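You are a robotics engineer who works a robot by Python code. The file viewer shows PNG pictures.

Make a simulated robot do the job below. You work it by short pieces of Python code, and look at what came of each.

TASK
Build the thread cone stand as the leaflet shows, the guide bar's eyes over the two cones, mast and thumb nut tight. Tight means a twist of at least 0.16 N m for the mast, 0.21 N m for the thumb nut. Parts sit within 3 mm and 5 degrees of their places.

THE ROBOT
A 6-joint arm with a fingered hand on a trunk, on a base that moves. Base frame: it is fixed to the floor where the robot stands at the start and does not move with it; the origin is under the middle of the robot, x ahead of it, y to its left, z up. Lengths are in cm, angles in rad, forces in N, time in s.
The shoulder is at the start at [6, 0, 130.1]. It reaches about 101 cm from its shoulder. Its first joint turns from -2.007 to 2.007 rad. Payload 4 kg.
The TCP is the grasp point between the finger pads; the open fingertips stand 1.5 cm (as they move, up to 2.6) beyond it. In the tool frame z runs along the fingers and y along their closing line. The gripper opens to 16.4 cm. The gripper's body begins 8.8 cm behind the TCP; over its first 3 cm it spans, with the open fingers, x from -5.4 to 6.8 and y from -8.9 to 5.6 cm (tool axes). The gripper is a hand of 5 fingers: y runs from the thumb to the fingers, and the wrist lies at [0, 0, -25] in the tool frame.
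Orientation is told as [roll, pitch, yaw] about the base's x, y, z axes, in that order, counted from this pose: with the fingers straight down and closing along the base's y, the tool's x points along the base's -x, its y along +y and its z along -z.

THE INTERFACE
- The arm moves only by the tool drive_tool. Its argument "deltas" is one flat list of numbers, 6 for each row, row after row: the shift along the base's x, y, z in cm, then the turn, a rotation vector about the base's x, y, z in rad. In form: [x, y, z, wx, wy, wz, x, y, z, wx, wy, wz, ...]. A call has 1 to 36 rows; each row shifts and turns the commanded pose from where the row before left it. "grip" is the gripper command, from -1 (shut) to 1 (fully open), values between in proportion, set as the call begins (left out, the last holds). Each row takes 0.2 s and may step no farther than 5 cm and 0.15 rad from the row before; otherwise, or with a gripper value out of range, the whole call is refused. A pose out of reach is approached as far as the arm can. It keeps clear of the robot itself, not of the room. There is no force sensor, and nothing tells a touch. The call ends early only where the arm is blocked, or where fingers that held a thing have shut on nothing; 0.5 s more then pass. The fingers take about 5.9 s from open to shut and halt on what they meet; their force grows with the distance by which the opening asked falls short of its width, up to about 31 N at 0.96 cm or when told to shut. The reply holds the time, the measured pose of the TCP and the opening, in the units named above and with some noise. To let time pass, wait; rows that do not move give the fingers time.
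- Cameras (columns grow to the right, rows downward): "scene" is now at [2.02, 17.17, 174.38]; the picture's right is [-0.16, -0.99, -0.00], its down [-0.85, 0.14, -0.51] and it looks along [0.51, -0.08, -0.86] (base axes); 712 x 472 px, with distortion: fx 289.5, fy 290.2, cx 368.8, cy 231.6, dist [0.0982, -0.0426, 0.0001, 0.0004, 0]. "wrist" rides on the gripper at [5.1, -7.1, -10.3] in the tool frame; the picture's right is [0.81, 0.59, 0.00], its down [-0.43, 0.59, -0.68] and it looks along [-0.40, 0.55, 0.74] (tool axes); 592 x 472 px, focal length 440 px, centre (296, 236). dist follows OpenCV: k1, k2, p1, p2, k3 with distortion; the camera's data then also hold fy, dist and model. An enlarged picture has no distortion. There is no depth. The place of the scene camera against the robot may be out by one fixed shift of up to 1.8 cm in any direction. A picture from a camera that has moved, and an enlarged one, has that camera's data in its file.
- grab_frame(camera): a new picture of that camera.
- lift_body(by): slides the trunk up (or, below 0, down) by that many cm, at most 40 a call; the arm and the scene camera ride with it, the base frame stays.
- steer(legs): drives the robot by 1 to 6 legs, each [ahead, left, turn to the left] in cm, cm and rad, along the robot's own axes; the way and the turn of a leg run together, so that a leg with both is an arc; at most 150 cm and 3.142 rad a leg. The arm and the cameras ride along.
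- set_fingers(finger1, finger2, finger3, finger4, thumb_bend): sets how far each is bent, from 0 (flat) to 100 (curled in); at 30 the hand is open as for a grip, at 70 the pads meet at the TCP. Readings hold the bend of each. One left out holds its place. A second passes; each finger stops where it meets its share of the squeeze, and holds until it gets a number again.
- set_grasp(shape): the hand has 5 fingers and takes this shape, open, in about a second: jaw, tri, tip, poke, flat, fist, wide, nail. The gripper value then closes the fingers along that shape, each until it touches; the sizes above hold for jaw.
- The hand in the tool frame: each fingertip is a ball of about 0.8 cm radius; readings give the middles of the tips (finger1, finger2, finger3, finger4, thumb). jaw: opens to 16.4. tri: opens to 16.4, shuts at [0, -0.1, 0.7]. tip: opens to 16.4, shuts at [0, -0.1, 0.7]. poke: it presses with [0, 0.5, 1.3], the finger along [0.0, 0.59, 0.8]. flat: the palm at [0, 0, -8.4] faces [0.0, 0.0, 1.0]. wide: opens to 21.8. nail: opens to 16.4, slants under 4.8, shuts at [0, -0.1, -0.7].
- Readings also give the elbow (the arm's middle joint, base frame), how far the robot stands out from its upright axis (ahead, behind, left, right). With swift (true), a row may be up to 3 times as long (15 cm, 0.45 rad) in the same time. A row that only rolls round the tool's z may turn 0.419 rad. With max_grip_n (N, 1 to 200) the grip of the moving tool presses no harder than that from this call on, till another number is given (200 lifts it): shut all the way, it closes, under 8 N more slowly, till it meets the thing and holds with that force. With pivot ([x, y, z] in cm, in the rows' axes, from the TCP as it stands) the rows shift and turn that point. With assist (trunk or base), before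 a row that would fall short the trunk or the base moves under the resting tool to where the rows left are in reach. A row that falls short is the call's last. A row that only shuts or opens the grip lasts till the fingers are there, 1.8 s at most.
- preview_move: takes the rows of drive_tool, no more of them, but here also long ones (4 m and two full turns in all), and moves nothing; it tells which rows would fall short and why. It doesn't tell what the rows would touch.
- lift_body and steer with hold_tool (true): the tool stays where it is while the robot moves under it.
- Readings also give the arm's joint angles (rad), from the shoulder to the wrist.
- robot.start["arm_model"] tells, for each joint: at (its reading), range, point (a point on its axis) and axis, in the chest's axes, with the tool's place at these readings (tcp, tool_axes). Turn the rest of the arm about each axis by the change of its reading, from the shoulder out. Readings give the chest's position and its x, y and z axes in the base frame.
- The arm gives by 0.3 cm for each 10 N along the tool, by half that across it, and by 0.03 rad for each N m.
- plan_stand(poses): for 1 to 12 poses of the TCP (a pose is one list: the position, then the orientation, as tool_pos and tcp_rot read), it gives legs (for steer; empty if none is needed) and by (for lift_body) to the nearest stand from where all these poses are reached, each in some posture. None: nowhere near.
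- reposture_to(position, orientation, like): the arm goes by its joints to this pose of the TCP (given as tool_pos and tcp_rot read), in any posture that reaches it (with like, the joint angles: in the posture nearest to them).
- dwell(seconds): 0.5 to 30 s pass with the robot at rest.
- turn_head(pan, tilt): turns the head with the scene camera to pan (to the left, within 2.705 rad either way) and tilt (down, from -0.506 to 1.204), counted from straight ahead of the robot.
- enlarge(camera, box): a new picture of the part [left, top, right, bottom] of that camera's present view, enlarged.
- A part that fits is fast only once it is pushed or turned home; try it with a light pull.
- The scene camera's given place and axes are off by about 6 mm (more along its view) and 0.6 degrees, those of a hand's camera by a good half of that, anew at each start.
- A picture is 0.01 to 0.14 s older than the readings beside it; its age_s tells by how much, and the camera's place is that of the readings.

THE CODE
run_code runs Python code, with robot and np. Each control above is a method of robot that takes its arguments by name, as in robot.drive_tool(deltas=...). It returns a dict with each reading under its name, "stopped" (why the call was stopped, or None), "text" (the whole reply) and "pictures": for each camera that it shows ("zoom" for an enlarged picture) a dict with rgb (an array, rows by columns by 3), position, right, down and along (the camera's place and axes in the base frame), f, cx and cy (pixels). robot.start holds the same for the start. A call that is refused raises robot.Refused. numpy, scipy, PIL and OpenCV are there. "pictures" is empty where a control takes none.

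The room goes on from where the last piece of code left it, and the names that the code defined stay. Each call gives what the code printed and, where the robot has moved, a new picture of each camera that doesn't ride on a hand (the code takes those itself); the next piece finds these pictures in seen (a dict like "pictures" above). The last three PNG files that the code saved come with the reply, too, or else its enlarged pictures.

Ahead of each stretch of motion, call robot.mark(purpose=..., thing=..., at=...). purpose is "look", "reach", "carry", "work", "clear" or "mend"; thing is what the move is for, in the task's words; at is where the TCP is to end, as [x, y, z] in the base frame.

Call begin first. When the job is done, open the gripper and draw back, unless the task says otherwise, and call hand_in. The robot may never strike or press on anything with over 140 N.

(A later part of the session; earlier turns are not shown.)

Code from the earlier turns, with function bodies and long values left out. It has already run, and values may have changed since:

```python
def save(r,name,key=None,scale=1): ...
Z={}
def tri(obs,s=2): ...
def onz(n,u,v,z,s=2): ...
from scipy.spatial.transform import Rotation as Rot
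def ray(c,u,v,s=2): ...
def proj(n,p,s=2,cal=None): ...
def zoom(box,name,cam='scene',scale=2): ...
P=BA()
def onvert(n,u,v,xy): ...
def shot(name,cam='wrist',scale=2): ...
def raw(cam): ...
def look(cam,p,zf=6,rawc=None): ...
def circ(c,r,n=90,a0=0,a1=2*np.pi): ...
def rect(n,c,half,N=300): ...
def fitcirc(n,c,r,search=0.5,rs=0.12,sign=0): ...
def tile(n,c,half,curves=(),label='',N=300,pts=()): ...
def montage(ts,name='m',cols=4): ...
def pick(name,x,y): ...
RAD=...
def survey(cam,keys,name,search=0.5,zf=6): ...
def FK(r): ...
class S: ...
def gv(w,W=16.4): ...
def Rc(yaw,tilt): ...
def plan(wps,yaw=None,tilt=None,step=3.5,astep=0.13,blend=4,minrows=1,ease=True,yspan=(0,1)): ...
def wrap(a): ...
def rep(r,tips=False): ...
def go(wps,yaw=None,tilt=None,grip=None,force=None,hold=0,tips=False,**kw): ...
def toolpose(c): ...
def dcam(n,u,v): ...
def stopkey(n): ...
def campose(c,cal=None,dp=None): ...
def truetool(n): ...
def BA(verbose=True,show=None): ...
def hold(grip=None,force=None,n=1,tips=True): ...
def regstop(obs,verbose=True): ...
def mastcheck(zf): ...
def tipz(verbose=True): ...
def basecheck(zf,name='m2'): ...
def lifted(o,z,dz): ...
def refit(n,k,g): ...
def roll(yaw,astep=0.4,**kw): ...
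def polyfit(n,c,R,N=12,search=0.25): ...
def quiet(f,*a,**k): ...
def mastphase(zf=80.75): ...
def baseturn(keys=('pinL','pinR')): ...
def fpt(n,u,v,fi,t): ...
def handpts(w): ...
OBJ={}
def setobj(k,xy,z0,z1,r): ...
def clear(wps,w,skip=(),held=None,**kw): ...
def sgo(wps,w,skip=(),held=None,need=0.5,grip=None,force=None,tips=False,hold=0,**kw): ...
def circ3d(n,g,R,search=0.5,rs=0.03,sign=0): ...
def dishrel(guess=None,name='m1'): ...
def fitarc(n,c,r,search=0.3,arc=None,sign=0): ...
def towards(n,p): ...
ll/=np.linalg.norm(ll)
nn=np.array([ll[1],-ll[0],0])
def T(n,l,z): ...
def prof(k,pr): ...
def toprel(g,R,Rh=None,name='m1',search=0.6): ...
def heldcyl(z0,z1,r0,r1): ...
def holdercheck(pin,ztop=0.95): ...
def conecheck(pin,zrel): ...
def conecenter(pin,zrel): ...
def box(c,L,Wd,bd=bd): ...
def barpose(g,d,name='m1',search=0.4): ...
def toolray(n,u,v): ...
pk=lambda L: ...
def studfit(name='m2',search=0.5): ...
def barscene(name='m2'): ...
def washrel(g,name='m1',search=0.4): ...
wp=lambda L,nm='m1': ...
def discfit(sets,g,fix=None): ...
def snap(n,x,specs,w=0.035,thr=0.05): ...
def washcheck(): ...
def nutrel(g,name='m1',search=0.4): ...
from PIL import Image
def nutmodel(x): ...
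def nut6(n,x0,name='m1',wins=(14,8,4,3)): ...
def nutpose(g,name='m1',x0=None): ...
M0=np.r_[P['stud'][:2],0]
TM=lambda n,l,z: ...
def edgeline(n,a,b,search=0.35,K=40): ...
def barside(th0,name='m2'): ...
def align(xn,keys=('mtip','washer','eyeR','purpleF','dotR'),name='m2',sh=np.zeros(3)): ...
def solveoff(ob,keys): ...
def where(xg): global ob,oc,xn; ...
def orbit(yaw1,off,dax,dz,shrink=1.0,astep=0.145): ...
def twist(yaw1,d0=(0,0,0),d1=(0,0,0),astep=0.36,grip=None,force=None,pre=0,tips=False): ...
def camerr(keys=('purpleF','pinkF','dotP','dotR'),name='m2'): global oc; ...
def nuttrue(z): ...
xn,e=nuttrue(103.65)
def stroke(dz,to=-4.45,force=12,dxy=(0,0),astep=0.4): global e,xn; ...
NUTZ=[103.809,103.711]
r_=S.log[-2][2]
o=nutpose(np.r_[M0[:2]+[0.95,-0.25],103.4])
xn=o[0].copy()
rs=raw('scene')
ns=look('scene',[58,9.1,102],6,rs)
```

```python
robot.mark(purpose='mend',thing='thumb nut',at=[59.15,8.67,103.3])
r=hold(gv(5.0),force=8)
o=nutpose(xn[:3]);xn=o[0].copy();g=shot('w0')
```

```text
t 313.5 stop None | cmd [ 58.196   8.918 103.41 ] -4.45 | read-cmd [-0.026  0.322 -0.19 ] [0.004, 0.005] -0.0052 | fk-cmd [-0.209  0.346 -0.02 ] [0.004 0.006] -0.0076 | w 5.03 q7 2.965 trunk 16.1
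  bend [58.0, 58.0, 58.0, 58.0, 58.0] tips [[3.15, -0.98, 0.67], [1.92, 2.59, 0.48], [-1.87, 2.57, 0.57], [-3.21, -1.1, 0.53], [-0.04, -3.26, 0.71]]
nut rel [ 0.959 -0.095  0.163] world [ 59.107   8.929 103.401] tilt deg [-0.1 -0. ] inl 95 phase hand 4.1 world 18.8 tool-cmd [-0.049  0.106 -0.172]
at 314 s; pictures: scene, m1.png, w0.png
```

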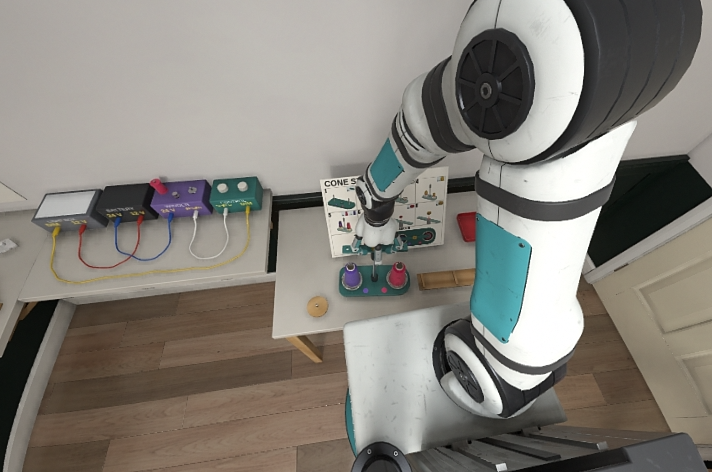

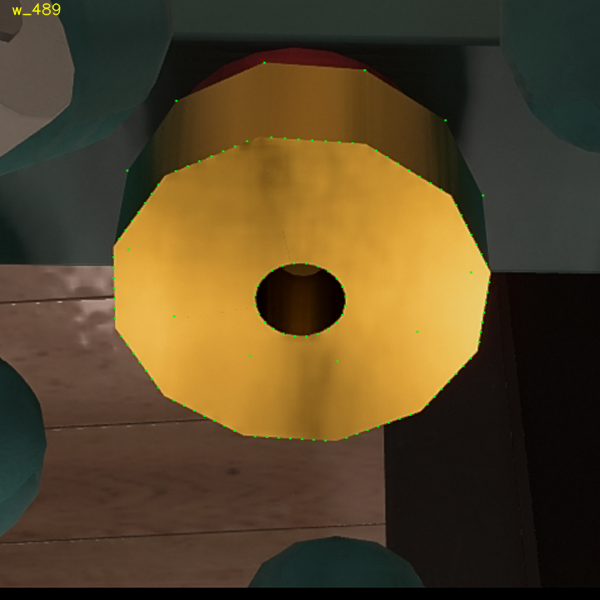

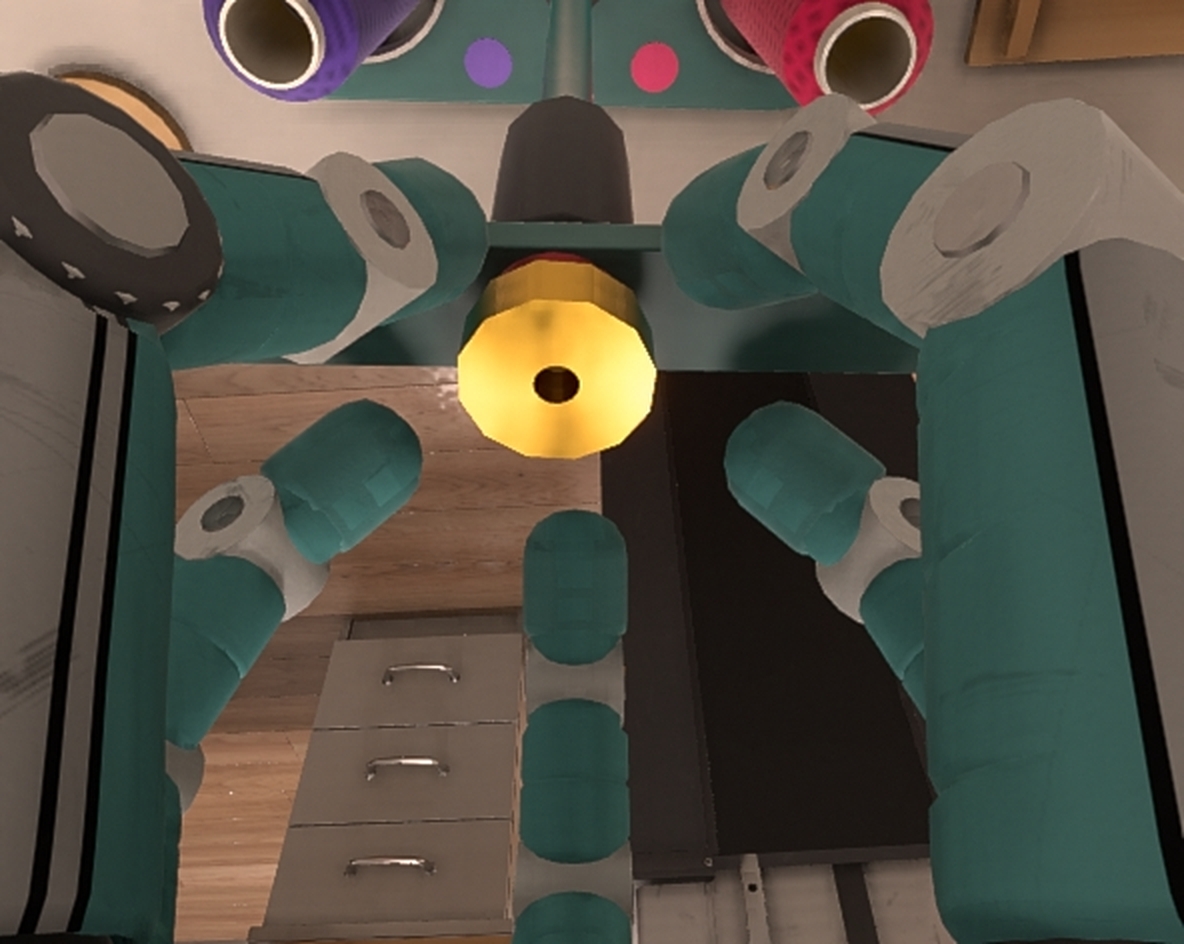

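```python
Pold={k:np.array(v).copy() for k,v in P.items()};M0old=M0.copy();llold=ll.copy();nnold=nn.copy()
def setstand(d,a):
    global M0,ll,nn
    R=Rot.from_rotvec([0,0,a]).as_matrix();M0=M0old+[*d,0];ll=R@llold;nn=R@nnold
    for k in ('purpleF','pinkF','dotP','dotR','mtip','barF','stud'): P[k]=M0+R@(Pold[k]-M0old)
setstand([0.9,-0.15],np.radians(-4.6))
ks=['purpleF','pinkF','dotP','dotR','disc']
s=survey('scene',ks,'m1',search=0.6)
seenp={k:onz(*s[k],P[k][2]) for k in s}
for k in seenp: print(k,seenp[k]-P[k])
rc=raw('wrist')
for k in ks[:4]:
    n=look('wrist',P[k],6,rc);c,rr,q=fitcirc(n,P[k],RAD[k],0.55,0.05);print('wrist',k,c-P[k],rr,q)
```

```text
purpleF s_490 [ 0.284 -0.113  0.   ] 1.112 1.0
pinkF s_491 [-0.01   0.006  0.   ] 1.111 1.0
dotP s_492 [0.112 0.006 0.   ] 0.91 1.0
dotR s_493 [0.051 0.021 0.   ] 0.917 1.0
disc s_494 [ 0.01  -0.089  0.   ] 3.477 0.99
purpleF [ 0.284 -0.113  0.   ]
pinkF [-0.01   0.006  0.   ]
dotP [0.112 0.006 0.   ]
dotR [0.051 0.021 0.   ]
disc [ 0.01  -0.089  0.   ]
wrist purpleF [ 0.393 -0.1    0.   ] 1.1119935949001525 0.8194444444444444
wrist pinkF [0.111 0.078 0.   ] 1.1127125940945144 0.875
wrist dotP [0.22  0.019 0.   ] 0.8991424702444344 1.0
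wrist dotR [0.154 0.063 0.   ] 0.9018445323755737 1.0
at 314 s; pictures: m1.png
```

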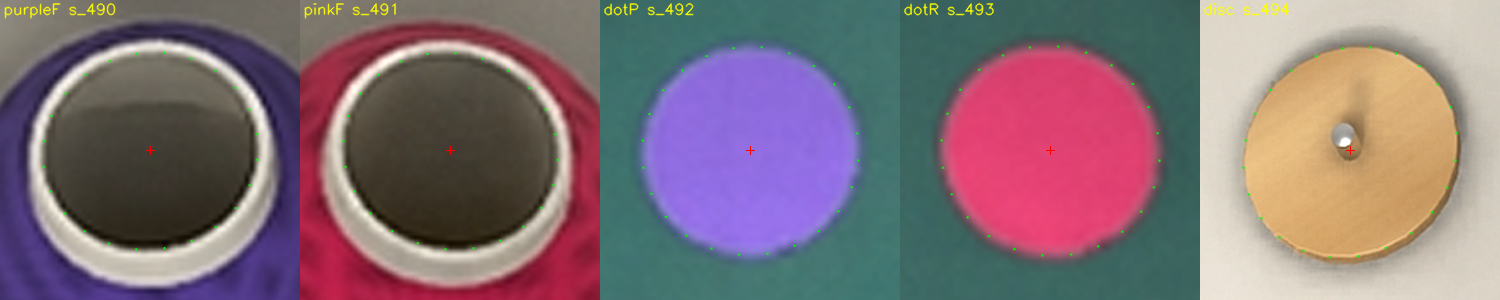

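```python
setstand([0.96,-0.1],np.radians(-5.4))
nb=look('wrist',TM(-5.3,0,77.67),2,rc);x,k,pb=edgeline(nb,TM(-5.3,-5.5,77.67),TM(-5.3,7,77.67),0.4,60);print('base edge',x[0],-np.degrees(x[1]),k);ab=-np.degrees(x[1])
n=look('wrist',TM(0,0,101.58),1.5,rc);x,k,pe=edgeline(n,TM(-1.0,-6,101.58),TM(-1.0,6,101.58),0.3,80);print('bar edge',x[0],-np.degrees(x[1]),k);print('bar vs base',-np.degrees(x[1])-ab)
montage([tile(nb,TM(-5.3,0,77.67),9,[pb],N=600),tile(n,TM(0,0,101.58),7,[pe],N=600)],'m1')
ANG=np.radians(-5.4+ab);setstand([0.96,-0.1],ANG)
b=seenp['disc']-P['disc'];dsh=np.mean([seenp[k]-P[k] for k in ('dotP','dotR')],0)-b
DSH=np.array([0.96,-0.1])+dsh[:2];setstand(DSH,ANG);print('shift',DSH,np.degrees(ANG),'M0',M0)
for k,l in (('purpleF',7.829),('pinkF',-7.84)):
    q=seenp[k]-b;print(k,'vs earlier seat',q-P[k],'vs pin',(q-TM(0,l,q[2])));P[k]=q
```

```text
base edge -5.304817789579866 0.06475605922260876 37
bar edge -0.8468078309803669 0.15834589833189183 50
bar vs base 0.09358983910928308
shift [ 0.953 -0.095] -5.335243940777391 M0 [58.938  9.011  0.   ]
purpleF vs earlier seat [ 0.13  -0.042  0.   ] vs pin [ 0.085 -0.145  0.   ]
pinkF vs earlier seat [ 0.021 -0.    -0.   ] vs pin [-0.046 -0.056  0.   ]
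at 314 s; pictures: m1.png
```

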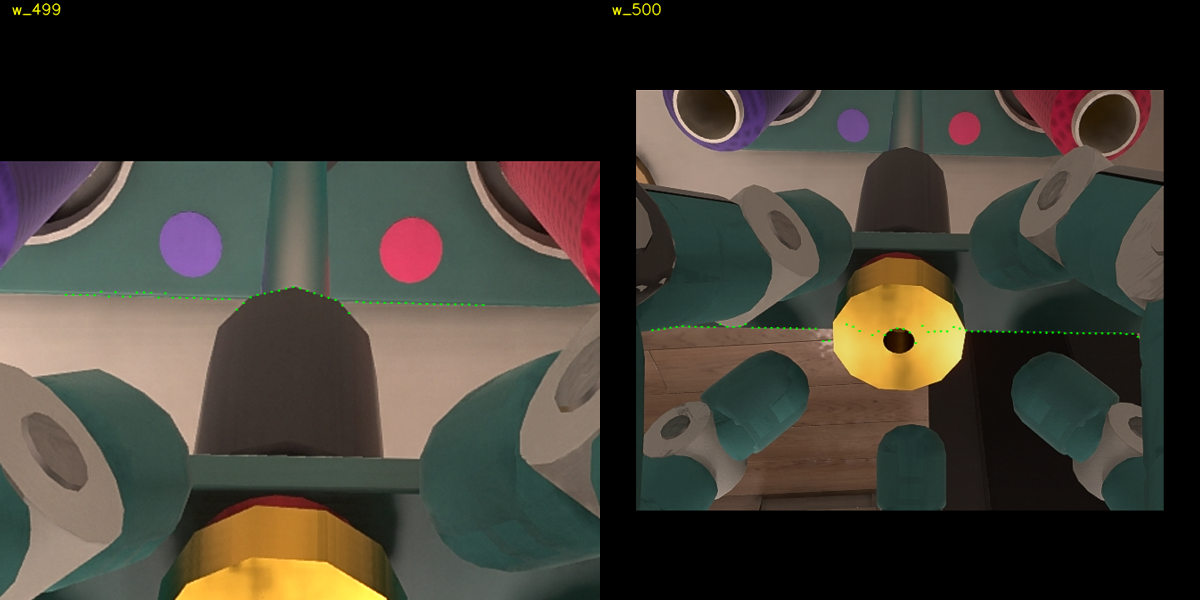

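```python
NOM=np.array([-18,54,126,198,270])
def splay(r):
    t=np.array(r['fingertips']);a=(np.degrees(np.arctan2(t[:,1],t[:,0]))-NOM+180)%360-180;return a.round(0),np.hypot(t[:,0],t[:,1]).round(2),t[:,2]
for i,(p,y,r) in enumerate(S.log):
    if (10<=i<=40 or i>=127) and r['grip_width']<3: print(i,r['clock'],round(y,2),round(wrap(r['tcp_rot'][2]-y),3),r['grip_width'],*splay(r))
```

```text
10 21.0 1.3 -0.001 2.03 [ 4. -0. -1. -1. -1.] [1.53 1.83 1.92 1.73 1.56] [0.49 0.63 0.67 0.57 0.61]
11 25.1 -0.9 -0.002 2.0 [ 1. -2. -3. -3. -1.] [1.65 1.81 1.81 1.73 1.56] [0.59 0.62 0.62 0.57 0.61]
12 30.8 -4.45 0.002 2.0 [-0.  0.  1.  2. -0.] [1.62 1.69 1.75 1.8  1.7 ] [0.46 0.61 0.73 0.58 0.53]
15 37.4 1.44 -0.005 1.93 [1. 1. 3. 4. 0.] [1.77 1.89 1.91 1.7  1.66] [0.55 0.72 0.66 0.71 0.57]
16 41.9 -4.47 -0.011 1.87 [ 0.  2.  4. -1.  0.] [1.62 1.79 1.93 1.76 1.66] [0.63 0.64 0.78 0.74 0.57]
19 48.7 1.44 -0.006 2.28 [-0. -3.  0.  0.  0.] [1.77 1.86 1.94 1.87 1.68] [0.52 0.57 0.65 0.68 0.69]
20 52.9 -3.6 -0.011 2.3 [-0. -3.  0.  0.  0.] [1.77 1.86 1.94 1.87 1.68] [0.52 0.57 0.65 0.68 0.69]
21 54.3 -4.47 -0.013 2.3 [-0.  2.  0.  0.  0.] [1.77 1.87 1.94 1.87 1.68] [0.52 0.57 0.65 0.68 0.69]
24 61.2 1.44 -0.007 1.92 [ 1.  2. -1. -0. -1.] [1.74 1.94 2.01 1.74 1.71] [0.69 0.59 0.67 0.75 0.64]
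25 62.5 0.64 -0.01 1.92 [ 1.  2.  1. -0. -1.] [1.74 1.94 1.84 1.74 1.71] [0.69 0.59 0.66 0.75 0.64]
26 63.7 -0.16 -0.003 1.92 [ 1.  2.  1. -0. -1.] [1.74 1.94 1.84 1.74 1.71] [0.69 0.59 0.66 0.75 0.64]
27 65.2 -0.96 -0.007 1.9 [-4. -2. -4. -0. -1.] [1.9  1.89 1.75 1.74 1.71] [0.69 0.61 0.74 0.75 0.64]
28 66.5 -1.76 -0.01 1.9 [-4. -2. -3. -1.  1.] [1.9  1.83 1.89 1.76 1.77] [0.69 0.71 0.67 0.73 0.67]
29 67.8 -2.56 -0.007 1.9 [-4. -2. -3. -1.  1.] [1.9  1.83 1.89 1.76 1.77] [0.69 0.71 0.67 0.73 0.67]
30 69.0 -3.36 -0.007 1.9 [-4. -2. -3. -1.  1.] [1.9  1.83 1.89 1.76 1.77] [0.69 0.71 0.67 0.73 0.67]
31 70.3 -4.16 -0.005 1.9 [-4. -2. -3. -1.  1.] [1.9  1.83 1.89 1.76 1.77] [0.69 0.71 0.67 0.73 0.67]
34 76.6 1.44 -0.008 1.86 [ 2. -0.  1.  2. -1.] [1.68 1.95 2.04 1.86 1.58] [0.59 0.77 0.76 0.54 0.73]
35 78.1 0.64 -0.002 1.86 [ 2. -3.  1.  2. -1.] [1.68 1.96 2.04 1.86 1.58] [0.59 0.68 0.76 0.54 0.73]
36 79.5 -0.16 -0.005 1.87 [-2. -4. -5. -2. -1.] [1.71 1.91 1.87 1.78 1.58] [0.56 0.76 0.6  0.58 0.73]
37 80.2 -0.16 -0.003 1.89 [-2. -5. -4.  0.  0.] [1.71 1.75 1.94 1.69 1.62] [0.56 0.66 0.57 0.58 0.59]
38 81.3 -0.41 0.003 1.89 [-2. -5. -4.  0.  0.] [1.71 1.75 1.94 1.69 1.62] [0.56 0.66 0.57 0.58 0.59]
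39 82.1 -0.63 0.011 1.89 [-6. -6. -3. -3.  0.] [1.78 1.88 1.82 1.66 1.62] [0.58 0.61 0.53 0.56 0.59]
127 262.2 1.44 -0.011 0.72 [-3. -1. -0.  1. -1.] [1.88 2.   4.76 1.95 1.96] [0.66 0.78 0.94 0.8  0.61]
128 266.3 -0.9 -0.008 0.73 [-3. -4.  1.  5. -1.] [1.88 1.99 4.22 1.91 1.96] [0.66 0.86 0.98 0.69 0.61]
129 269.3 -4.45 -0.007 0.59 [-6. -4. -0.  6.  2.] [1.91 1.99 2.94 1.89 1.95] [0.74 0.86 0.86 0.84 0.65]
130 270.0 -4.45 -0.011 0.65 [-5. -4. -1.  6. -1.] [1.97 2.07 2.59 1.89 1.86] [0.68 0.87 0.82 0.84 0.58]
133 276.4 1.44 -0.01 2.14 [-5. -2.  6.  3.  1.] [1.93 1.79 1.85 1.84 1.86] [0.6  0.72 0.66 0.63 0.57]
134 280.4 -4.45 -0.01 2.13 [1. 3. 2. 3. 1.] [1.85 1.76 1.91 1.84 1.86] [0.79 0.69 0.75 0.63 0.57]
137 286.8 1.44 -0.01 2.06 [ 1. -2. -1. -0. -1.] [1.72 1.95 1.96 1.94 1.82] [0.7  0.56 0.73 0.65 0.68]
138 290.6 -4.45 -0.013 2.03 [ 1.  0. -1. -0. -1.] [1.69 1.94 1.96 1.96 1.82] [0.63 0.71 0.73 0.62 0.68]
141 297.1 1.44 -0.009 2.0 [-0. -1.  1. -4.  0.] [1.82 1.81 1.94 1.81 1.75] [0.7  0.72 0.73 0.56 0.72]
142 301.0 -4.45 -0.011 2.0 [-0. -1.  1.  1.  0.] [1.82 1.81 1.94 1.89 1.75] [0.7  0.72 0.73 0.59 0.72]
145 308.0 1.44 -0.011 2.35 [ 1. -1.  1.  2.  3.] [1.78 1.93 1.8  1.8  1.8 ] [0.6  0.54 0.7  0.58 0.49]
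146 311.9 -4.45 -0.004 2.27 [22. 19. 17. 17.  2.] [2.26 1.46 1.26 1.58 2.24] [0.72 0.4  0.39 0.59 0.63]
at 314 s; pictures: none, as the robot has not moved
```

```python
for k in list(OBJ):
    if k not in('peg','disc'):
        xy,z0,z1,rr=OBJ[k];OBJ[k]=((M0+Rot.from_rotvec([0,0,ANG]).apply(np.r_[xy,0]-M0old))[:2],z0,z1,rr)
NUTZ[-1]=103.44
def nutchk(z):
    o=nutpose(np.r_[M0[:2]+[0.17,-0.02],z]);d=o[0][:3]-o[1];az=S.yaw+np.radians(54);ecc=d[:2]+0.08*np.array([np.cos(az),np.sin(az)])
    print('   ecc',ecc,'splay',*splay(S.last));return o[0],np.linalg.norm(ecc),d[2]
r=twist(1.44,d0=[0.93,-0.08,0],d1=[0,0,-0.13],astep=0.41,grip=gv(4.0))
x0,ec,dz=nutchk(103.42);assert ec<0.22
robot.mark(purpose='work',thing='thumb nut',at=[59.13,8.84,103.05])
r=hold(gv(2.05),force=10,tips=False);x0,ec,dz=nutchk(103.42);assert ec<0.25
r=twist(-0.5,astep=0.3);x1,ec,dz=nutchk(103.4);g=shot('w0')
```

```text
t 317.2 stop None | cmd [ 59.126   8.838 103.28 ] 1.44 | read-cmd [ 0.004  0.362 -0.06 ] [-0.002, 0.004] -0.006 | fk-cmd [-0.158  0.414  0.001] [-0.002  0.004] -0.0072 | w 3.93 q7 -2.934 trunk 16.1
nut rel [-0.014 -0.127  0.253] world [ 59.008   8.875 103.398] tilt deg [0.1 0.2] inl 99 phase hand 26.6 world 18.7 tool-cmd [-0.105  0.164 -0.135]
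   ecc [-0.072 -0.072] splay [ 2. -0. -1.  2. -0.] [2.83 2.75 2.79 2.89 2.82] [0.69 0.71 0.72 0.7  0.7 ]
t 318.4 stop None | cmd [ 59.126   8.838 103.28 ] 1.44 | read-cmd [-0.026  0.172 -0.23 ] [0.0, 0.006] -0.006 | fk-cmd [-0.304  0.319 -0.159] [0.001 0.006] -0.0074 | w 2.66 q7 -2.934 trunk 16.1
nut rel [ 0.094 -0.107  0.417] world [ 59.18    9.013 103.344] tilt deg [0.  0.1] inl 87 phase hand 26.6 world 18.8 tool-cmd [-0.04   0.281 -0.353]
   ecc [ 0.036 -0.052] splay [ 5.  3. -0. -0.  1.] [1.82 1.87 1.94 1.92 1.89] [0.5  0.48 0.6  0.51 0.51]
t 320.4 stop None | cmd [ 59.126   8.838 103.28 ] -0.5 | read-cmd [ 0.044  0.212 -0.04 ] [-0.003, 0.004] -0.005 | fk-cmd [-0.207  0.295  0.069] [-0.003  0.004] -0.0063 | w 2.63 q7 -1.009 trunk 16.1
nut rel [-0.329  0.003  0.163] world [ 58.815   9.031 103.333] tilt deg [-0.1  0.1] inl 59 phase hand 16.6 world 17.7 tool-cmd [ 0.017  0.189 -0.111]
   ecc [-0.256  0.037] splay [-2.  6. 15.  1.  1.] [2.05 1.93 1.75 1.71 1.89] [0.66 0.57 0.48 0.49 0.51]
at 320 s; pictures: scene, m1.png, w0.png
```

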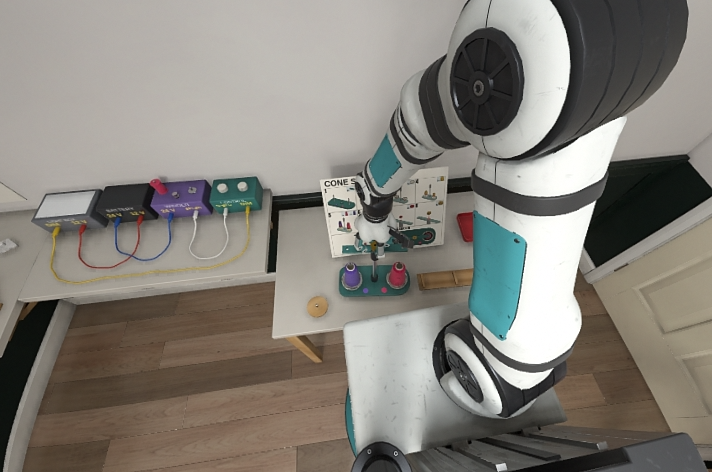

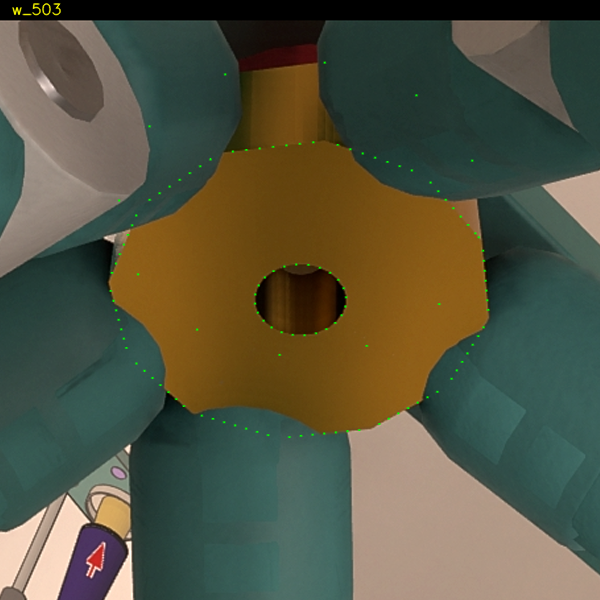

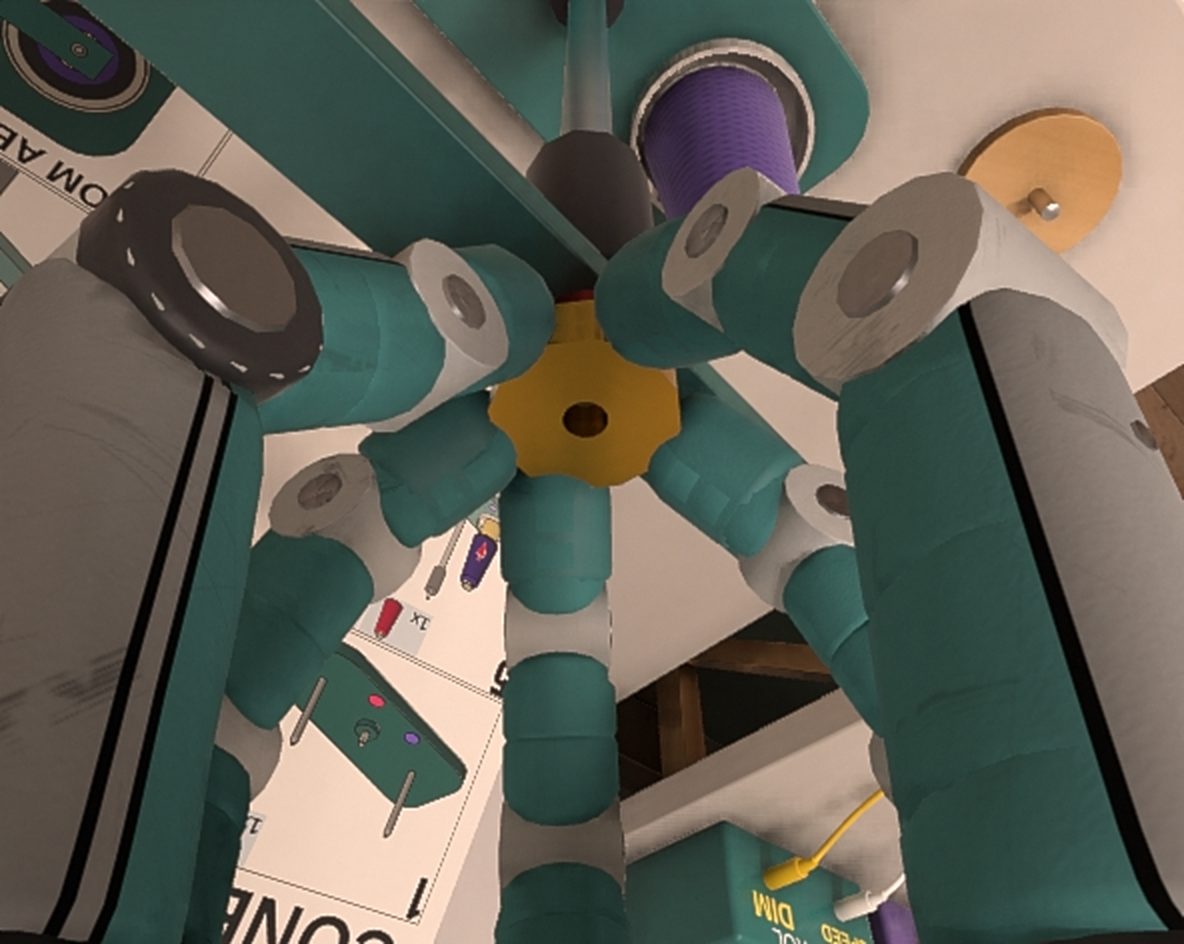

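```python
robot.mark(purpose='mend',thing='thumb nut',at=[float(x) for x in S.pos])
r=hold(gv(3.4),force=8,tips=False);x1,ec,dz=nutchk(103.4)
baseturn(('dotP','dotR'))
assert ec<0.25
robot.mark(purpose='work',thing='thumb nut',at=[59.13,8.84,103.05])
r=robot.set_fingers(finger1=64,finger2=64,finger3=64,finger4=64,thumb_bend=64);rep(r);x1,ec,dz=nutchk(103.4);g=shot('w0')
```

```text
t 321.9 stop None | cmd [ 59.126   8.838 103.28 ] -0.5 | read-cmd [-0.046  0.102 -0.23 ] [-0.003, 0.002] -0.007 | fk-cmd [-0.174  0.335  0.03 ] [-0.002  0.003] -0.0061 | w 3.35 q7 -1.009 trunk 16.1
nut rel [-0.248 -0.046  0.26 ] world [ 58.866   8.949 103.487] tilt deg [ 0.2 -0.1] inl 98 phase hand 17.5 world 18.5 tool-cmd [-0.012  0.157 -0.053]
   ecc [-0.176 -0.012] splay [-2.  1.  4. -2. -0.] [2.46 2.42 2.25 2.4  2.38] [0.72 0.52 0.61 0.53 0.64]
base turn 0.11 [ 0.015 -0.087  0.   ]
t 323.2 stop None | cmd [ 59.126   8.838 103.28 ] -0.5 | read-cmd [-0.156  0.292 -0.13 ] [-0.003, 0.004] -0.007 | fk-cmd [-0.262  0.402  0.017] [-0.003  0.004] -0.0041 | w 0.9 q7 -1.009 trunk 16.1
nut rel [-0.192 -0.067  0.26 ] world [ 58.869   8.938 103.494] tilt deg [0.1 0.2] inl 100 phase hand 17.4 world 18.4 tool-cmd [-0.066  0.167 -0.046]
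   ecc [-0.12  -0.032] splay [-4.  1. -1. -0.  1.] [2.12 2.01 2.12 2.09 2.04] [0.7  0.65 0.72 0.72 0.71]
at 323 s; pictures: scene, m2.png, m1.png, w0.png
```

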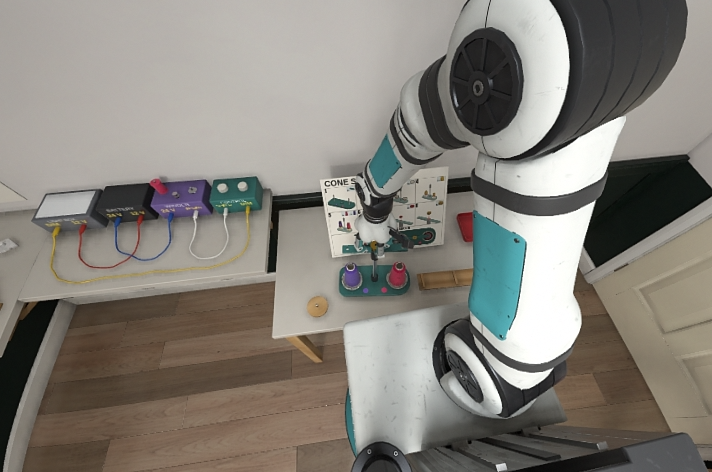

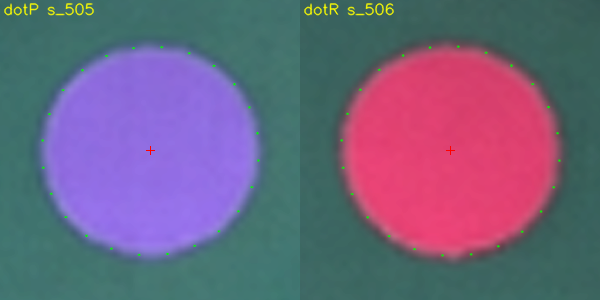

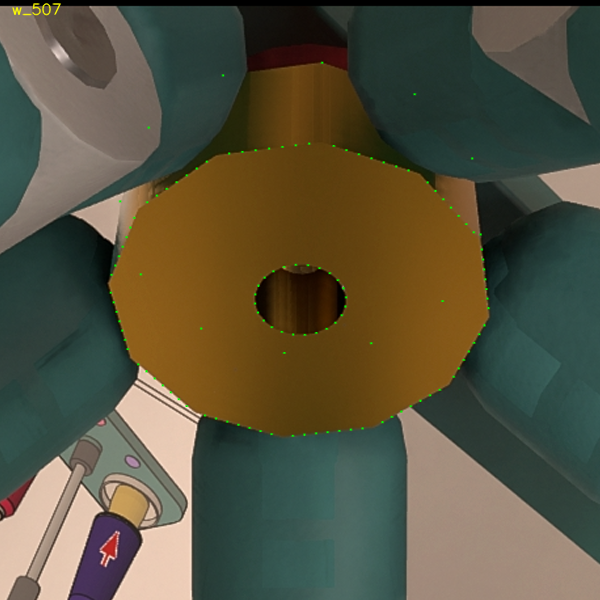

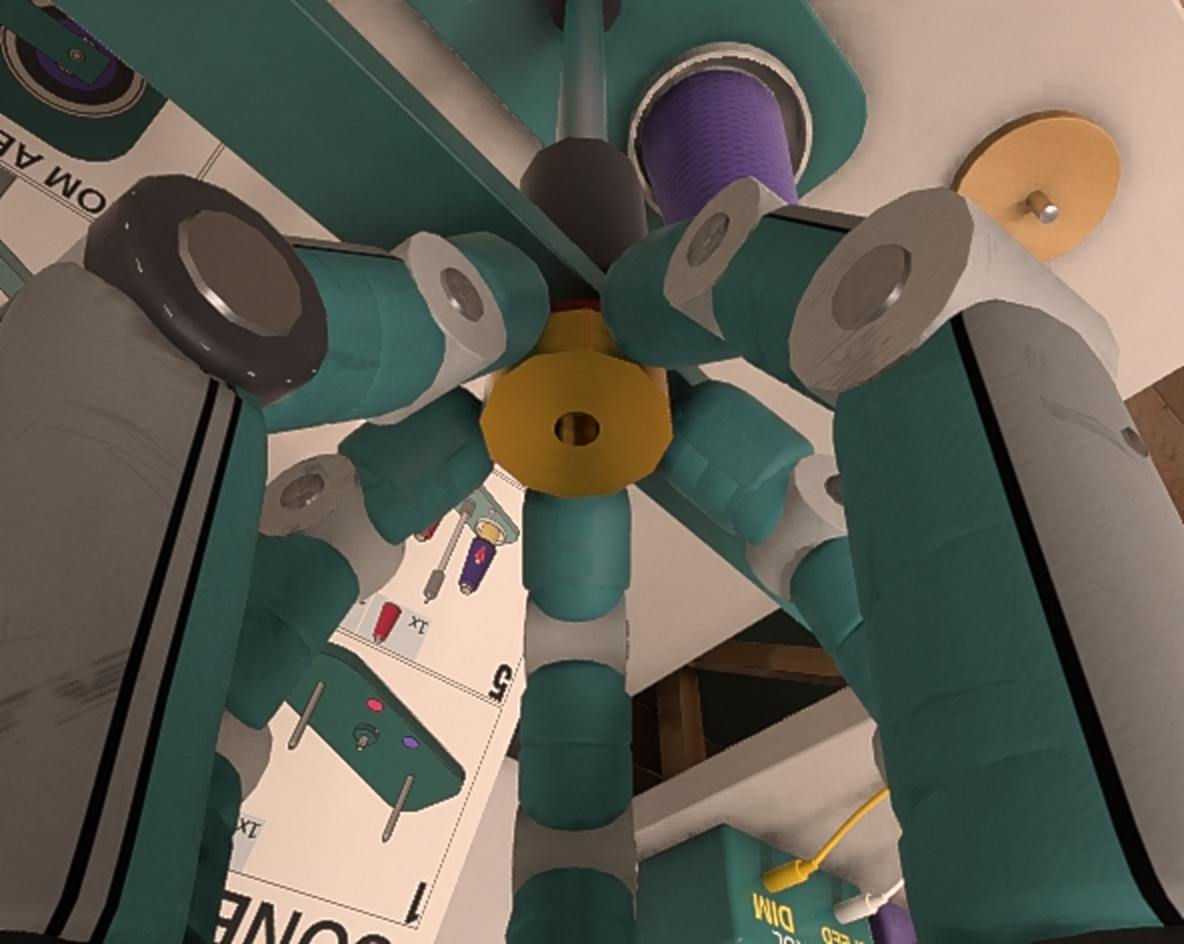

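```python
r=twist(-2.3,d0=[-0.06,-0.03,0],astep=0.3);x2,ec,dz=nutchk(103.38);g=shot('w0')
```

```text
t 325.3 stop None | cmd [ 59.066   8.808 103.28 ] -2.3 | read-cmd [ 0.114  0.092 -0.02 ] [-0.006, -0.001] -0.009 | fk-cmd [-0.122  0.286  0.135] [-0.001  0.001] -0.0097 | w 0.87 q7 0.787 trunk 16.1
nut rel [-0.101  0.286  0.168] world [ 58.895   9.172 103.548] tilt deg [0.2 0.1] inl 94 phase hand 0.9 world 18.6 tool-cmd [-0.07   0.077  0.1  ]
   ecc [-0.084  0.208] splay [-4.  1. -1. -2. -0.] [2.05 2.01 2.12 2.12 2.15] [0.64 0.65 0.72 0.75 0.57]
at 325 s; pictures: scene, m1.png, w0.png
```

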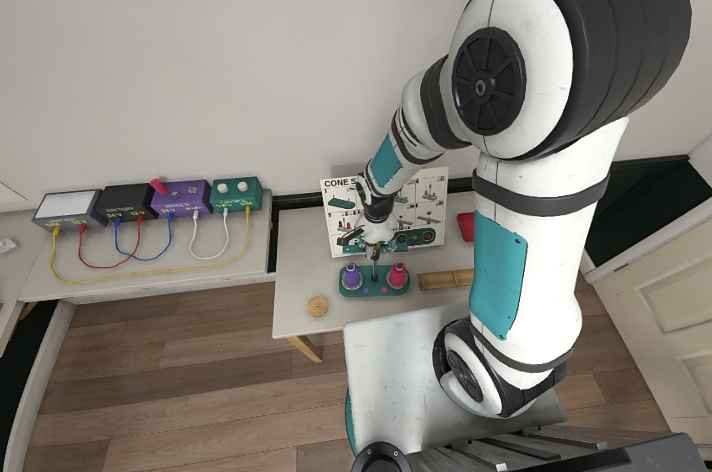

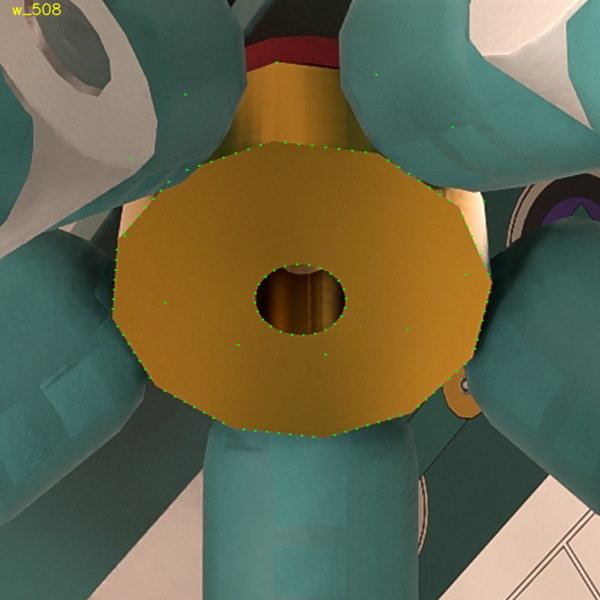

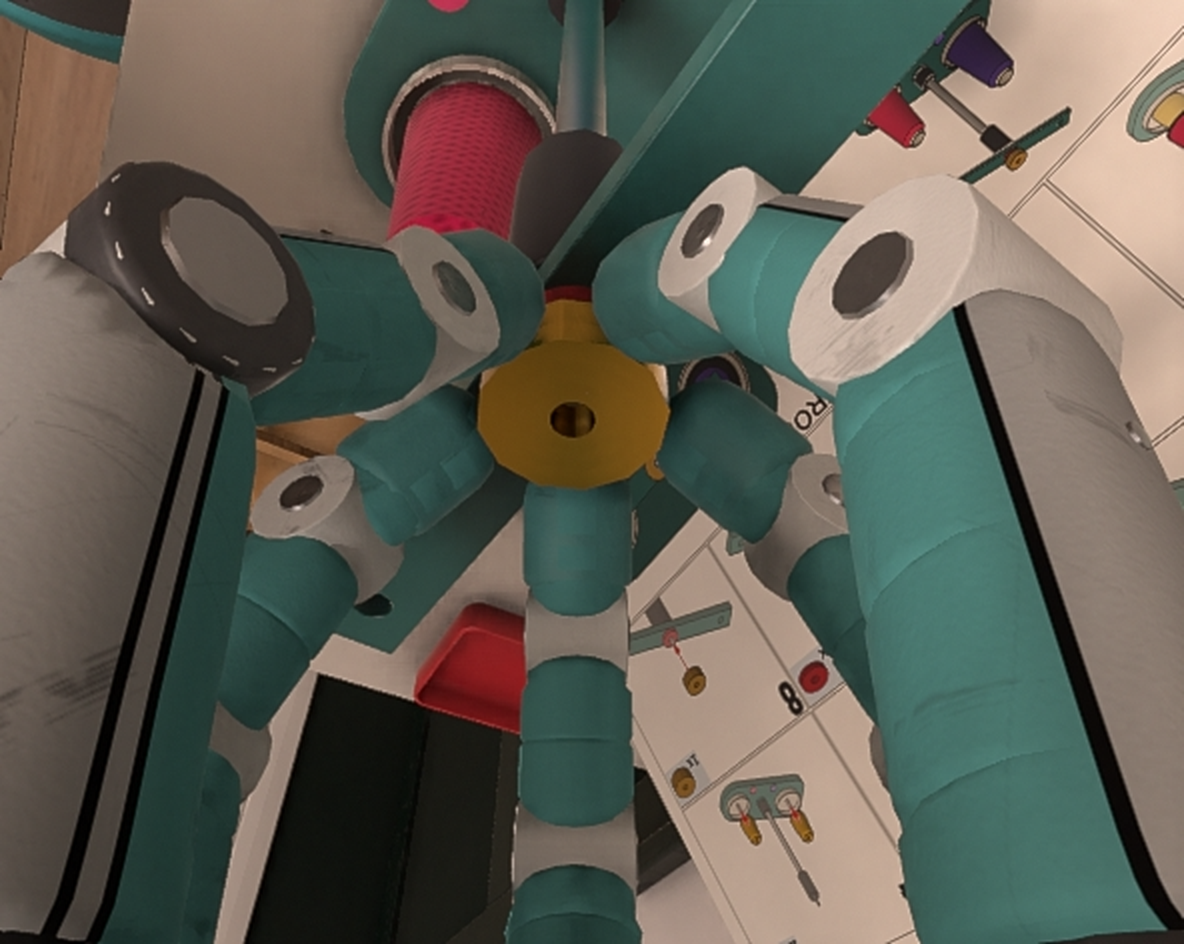

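```python
def tri(obs):
    A=np.zeros((3,3));b=np.zeros(3);L=[ray(Z[n],u,v) for n,u,v in obs]
    for o_,d in L: d=d/np.linalg.norm(d);M=np.eye(3)-np.outer(d,d);A+=M;b+=M@o_
    x=np.linalg.solve(A,b);return x,[round(float(np.linalg.norm(np.cross(x-o_,d/np.linalg.norm(d)))),3) for o_,d in L]
print('tray corner',tri([('w_407',906,882),('s_487',1161,602)]))
print('rib corner',tri([('w_407',860,850),('s_487',1190,575)]))
rs=raw('scene');n1=look('scene',[50.04,-8.81,77],6,rs);n2=look('scene',np.r_[M0[:2],102.5],6,rs)
rc=raw('wrist');a=robot.enlarge(camera='wrist',box=[300,290,420,410]);z=a['pictures']['zoom']['rgb']
montage([tile(n1,np.array([50.04,-8.81,77]),5,[circ([50.04,-8.81,76.85],1.4,20)],N=600),tile(n2,np.r_[M0[:2],102.5],3.5,N=600)],'m1')
Image.fromarray(z).resize((z.shape[1]*2,z.shape[0]*2),Image.LANCZOS).save('m2.png')
```

```text
tray corner (array([49.291, -4.097, 76.959]), [0.016, 0.016])
rib corner (array([49.476, -5.258, 77.742]), [0.07, 0.07])
at 325 s; pictures: m1.png, m2.png
```

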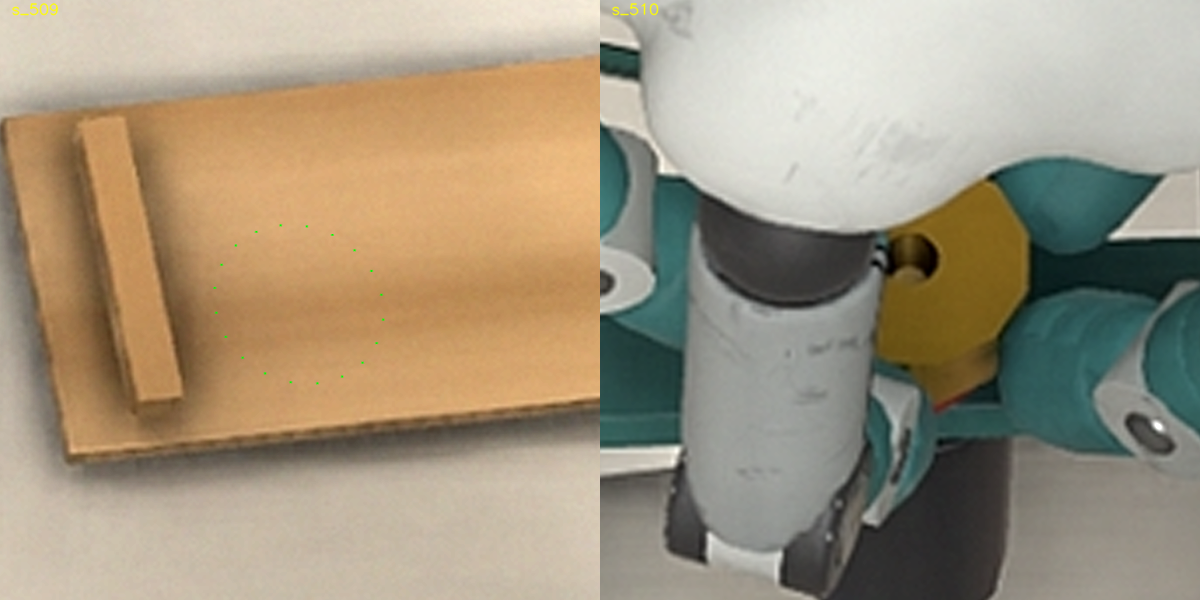

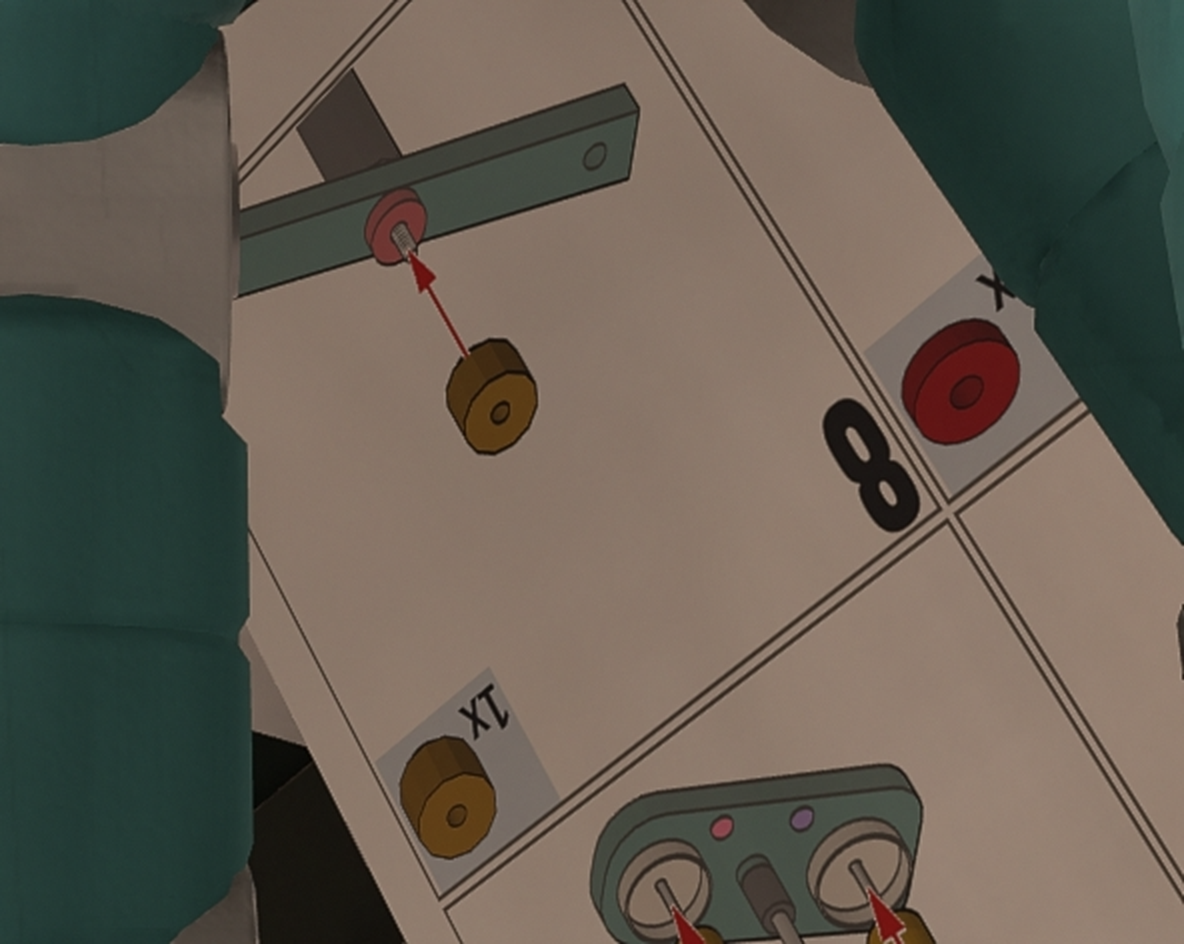

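```python
robot.mark(purpose='work',thing='thumb nut',at=[59.0,8.95,103.0])
r=go([S.pos+[-0.07,0.15,-0.3]],grip=gv(3.5),force=22,minrows=3,step=0.2);x0,ec,dz=nutchk(103.45)
print(ec,dz);baseturn(('dotP','dotR'));g=shot('w0')
```

```text
t 327.0 stop None | cmd [ 58.996   8.958 102.98 ] -2.3 | read-cmd [ 0.014  0.112 -0.06 ] [-0.004, -0.001] -0.004 | fk-cmd [-0.155  0.313  0.05 ] [-0.003 -0.001] -0.0057 | w 3.43 q7 0.789 trunk 16.1
nut rel [-0.089  0.136  0.532] world [ 58.932   9.223 103.41 ] tilt deg [ 0.1 -0. ] inl 101 phase hand 0.7 world 18.6 tool-cmd [ 0.025  0.129 -0.102]
   ecc [-0.072  0.057] splay [-0.  1. -0. -2.  0.] [2.48 2.48 2.57 2.52 2.48] [0.62 0.62 0.68 0.69 0.69]
0.092443487115237 0.5323284365049687
base turn 0.12 [ 0.011 -0.084  0.   ]
at 327 s; pictures: scene, m1.png, m2.png, w0.png
```

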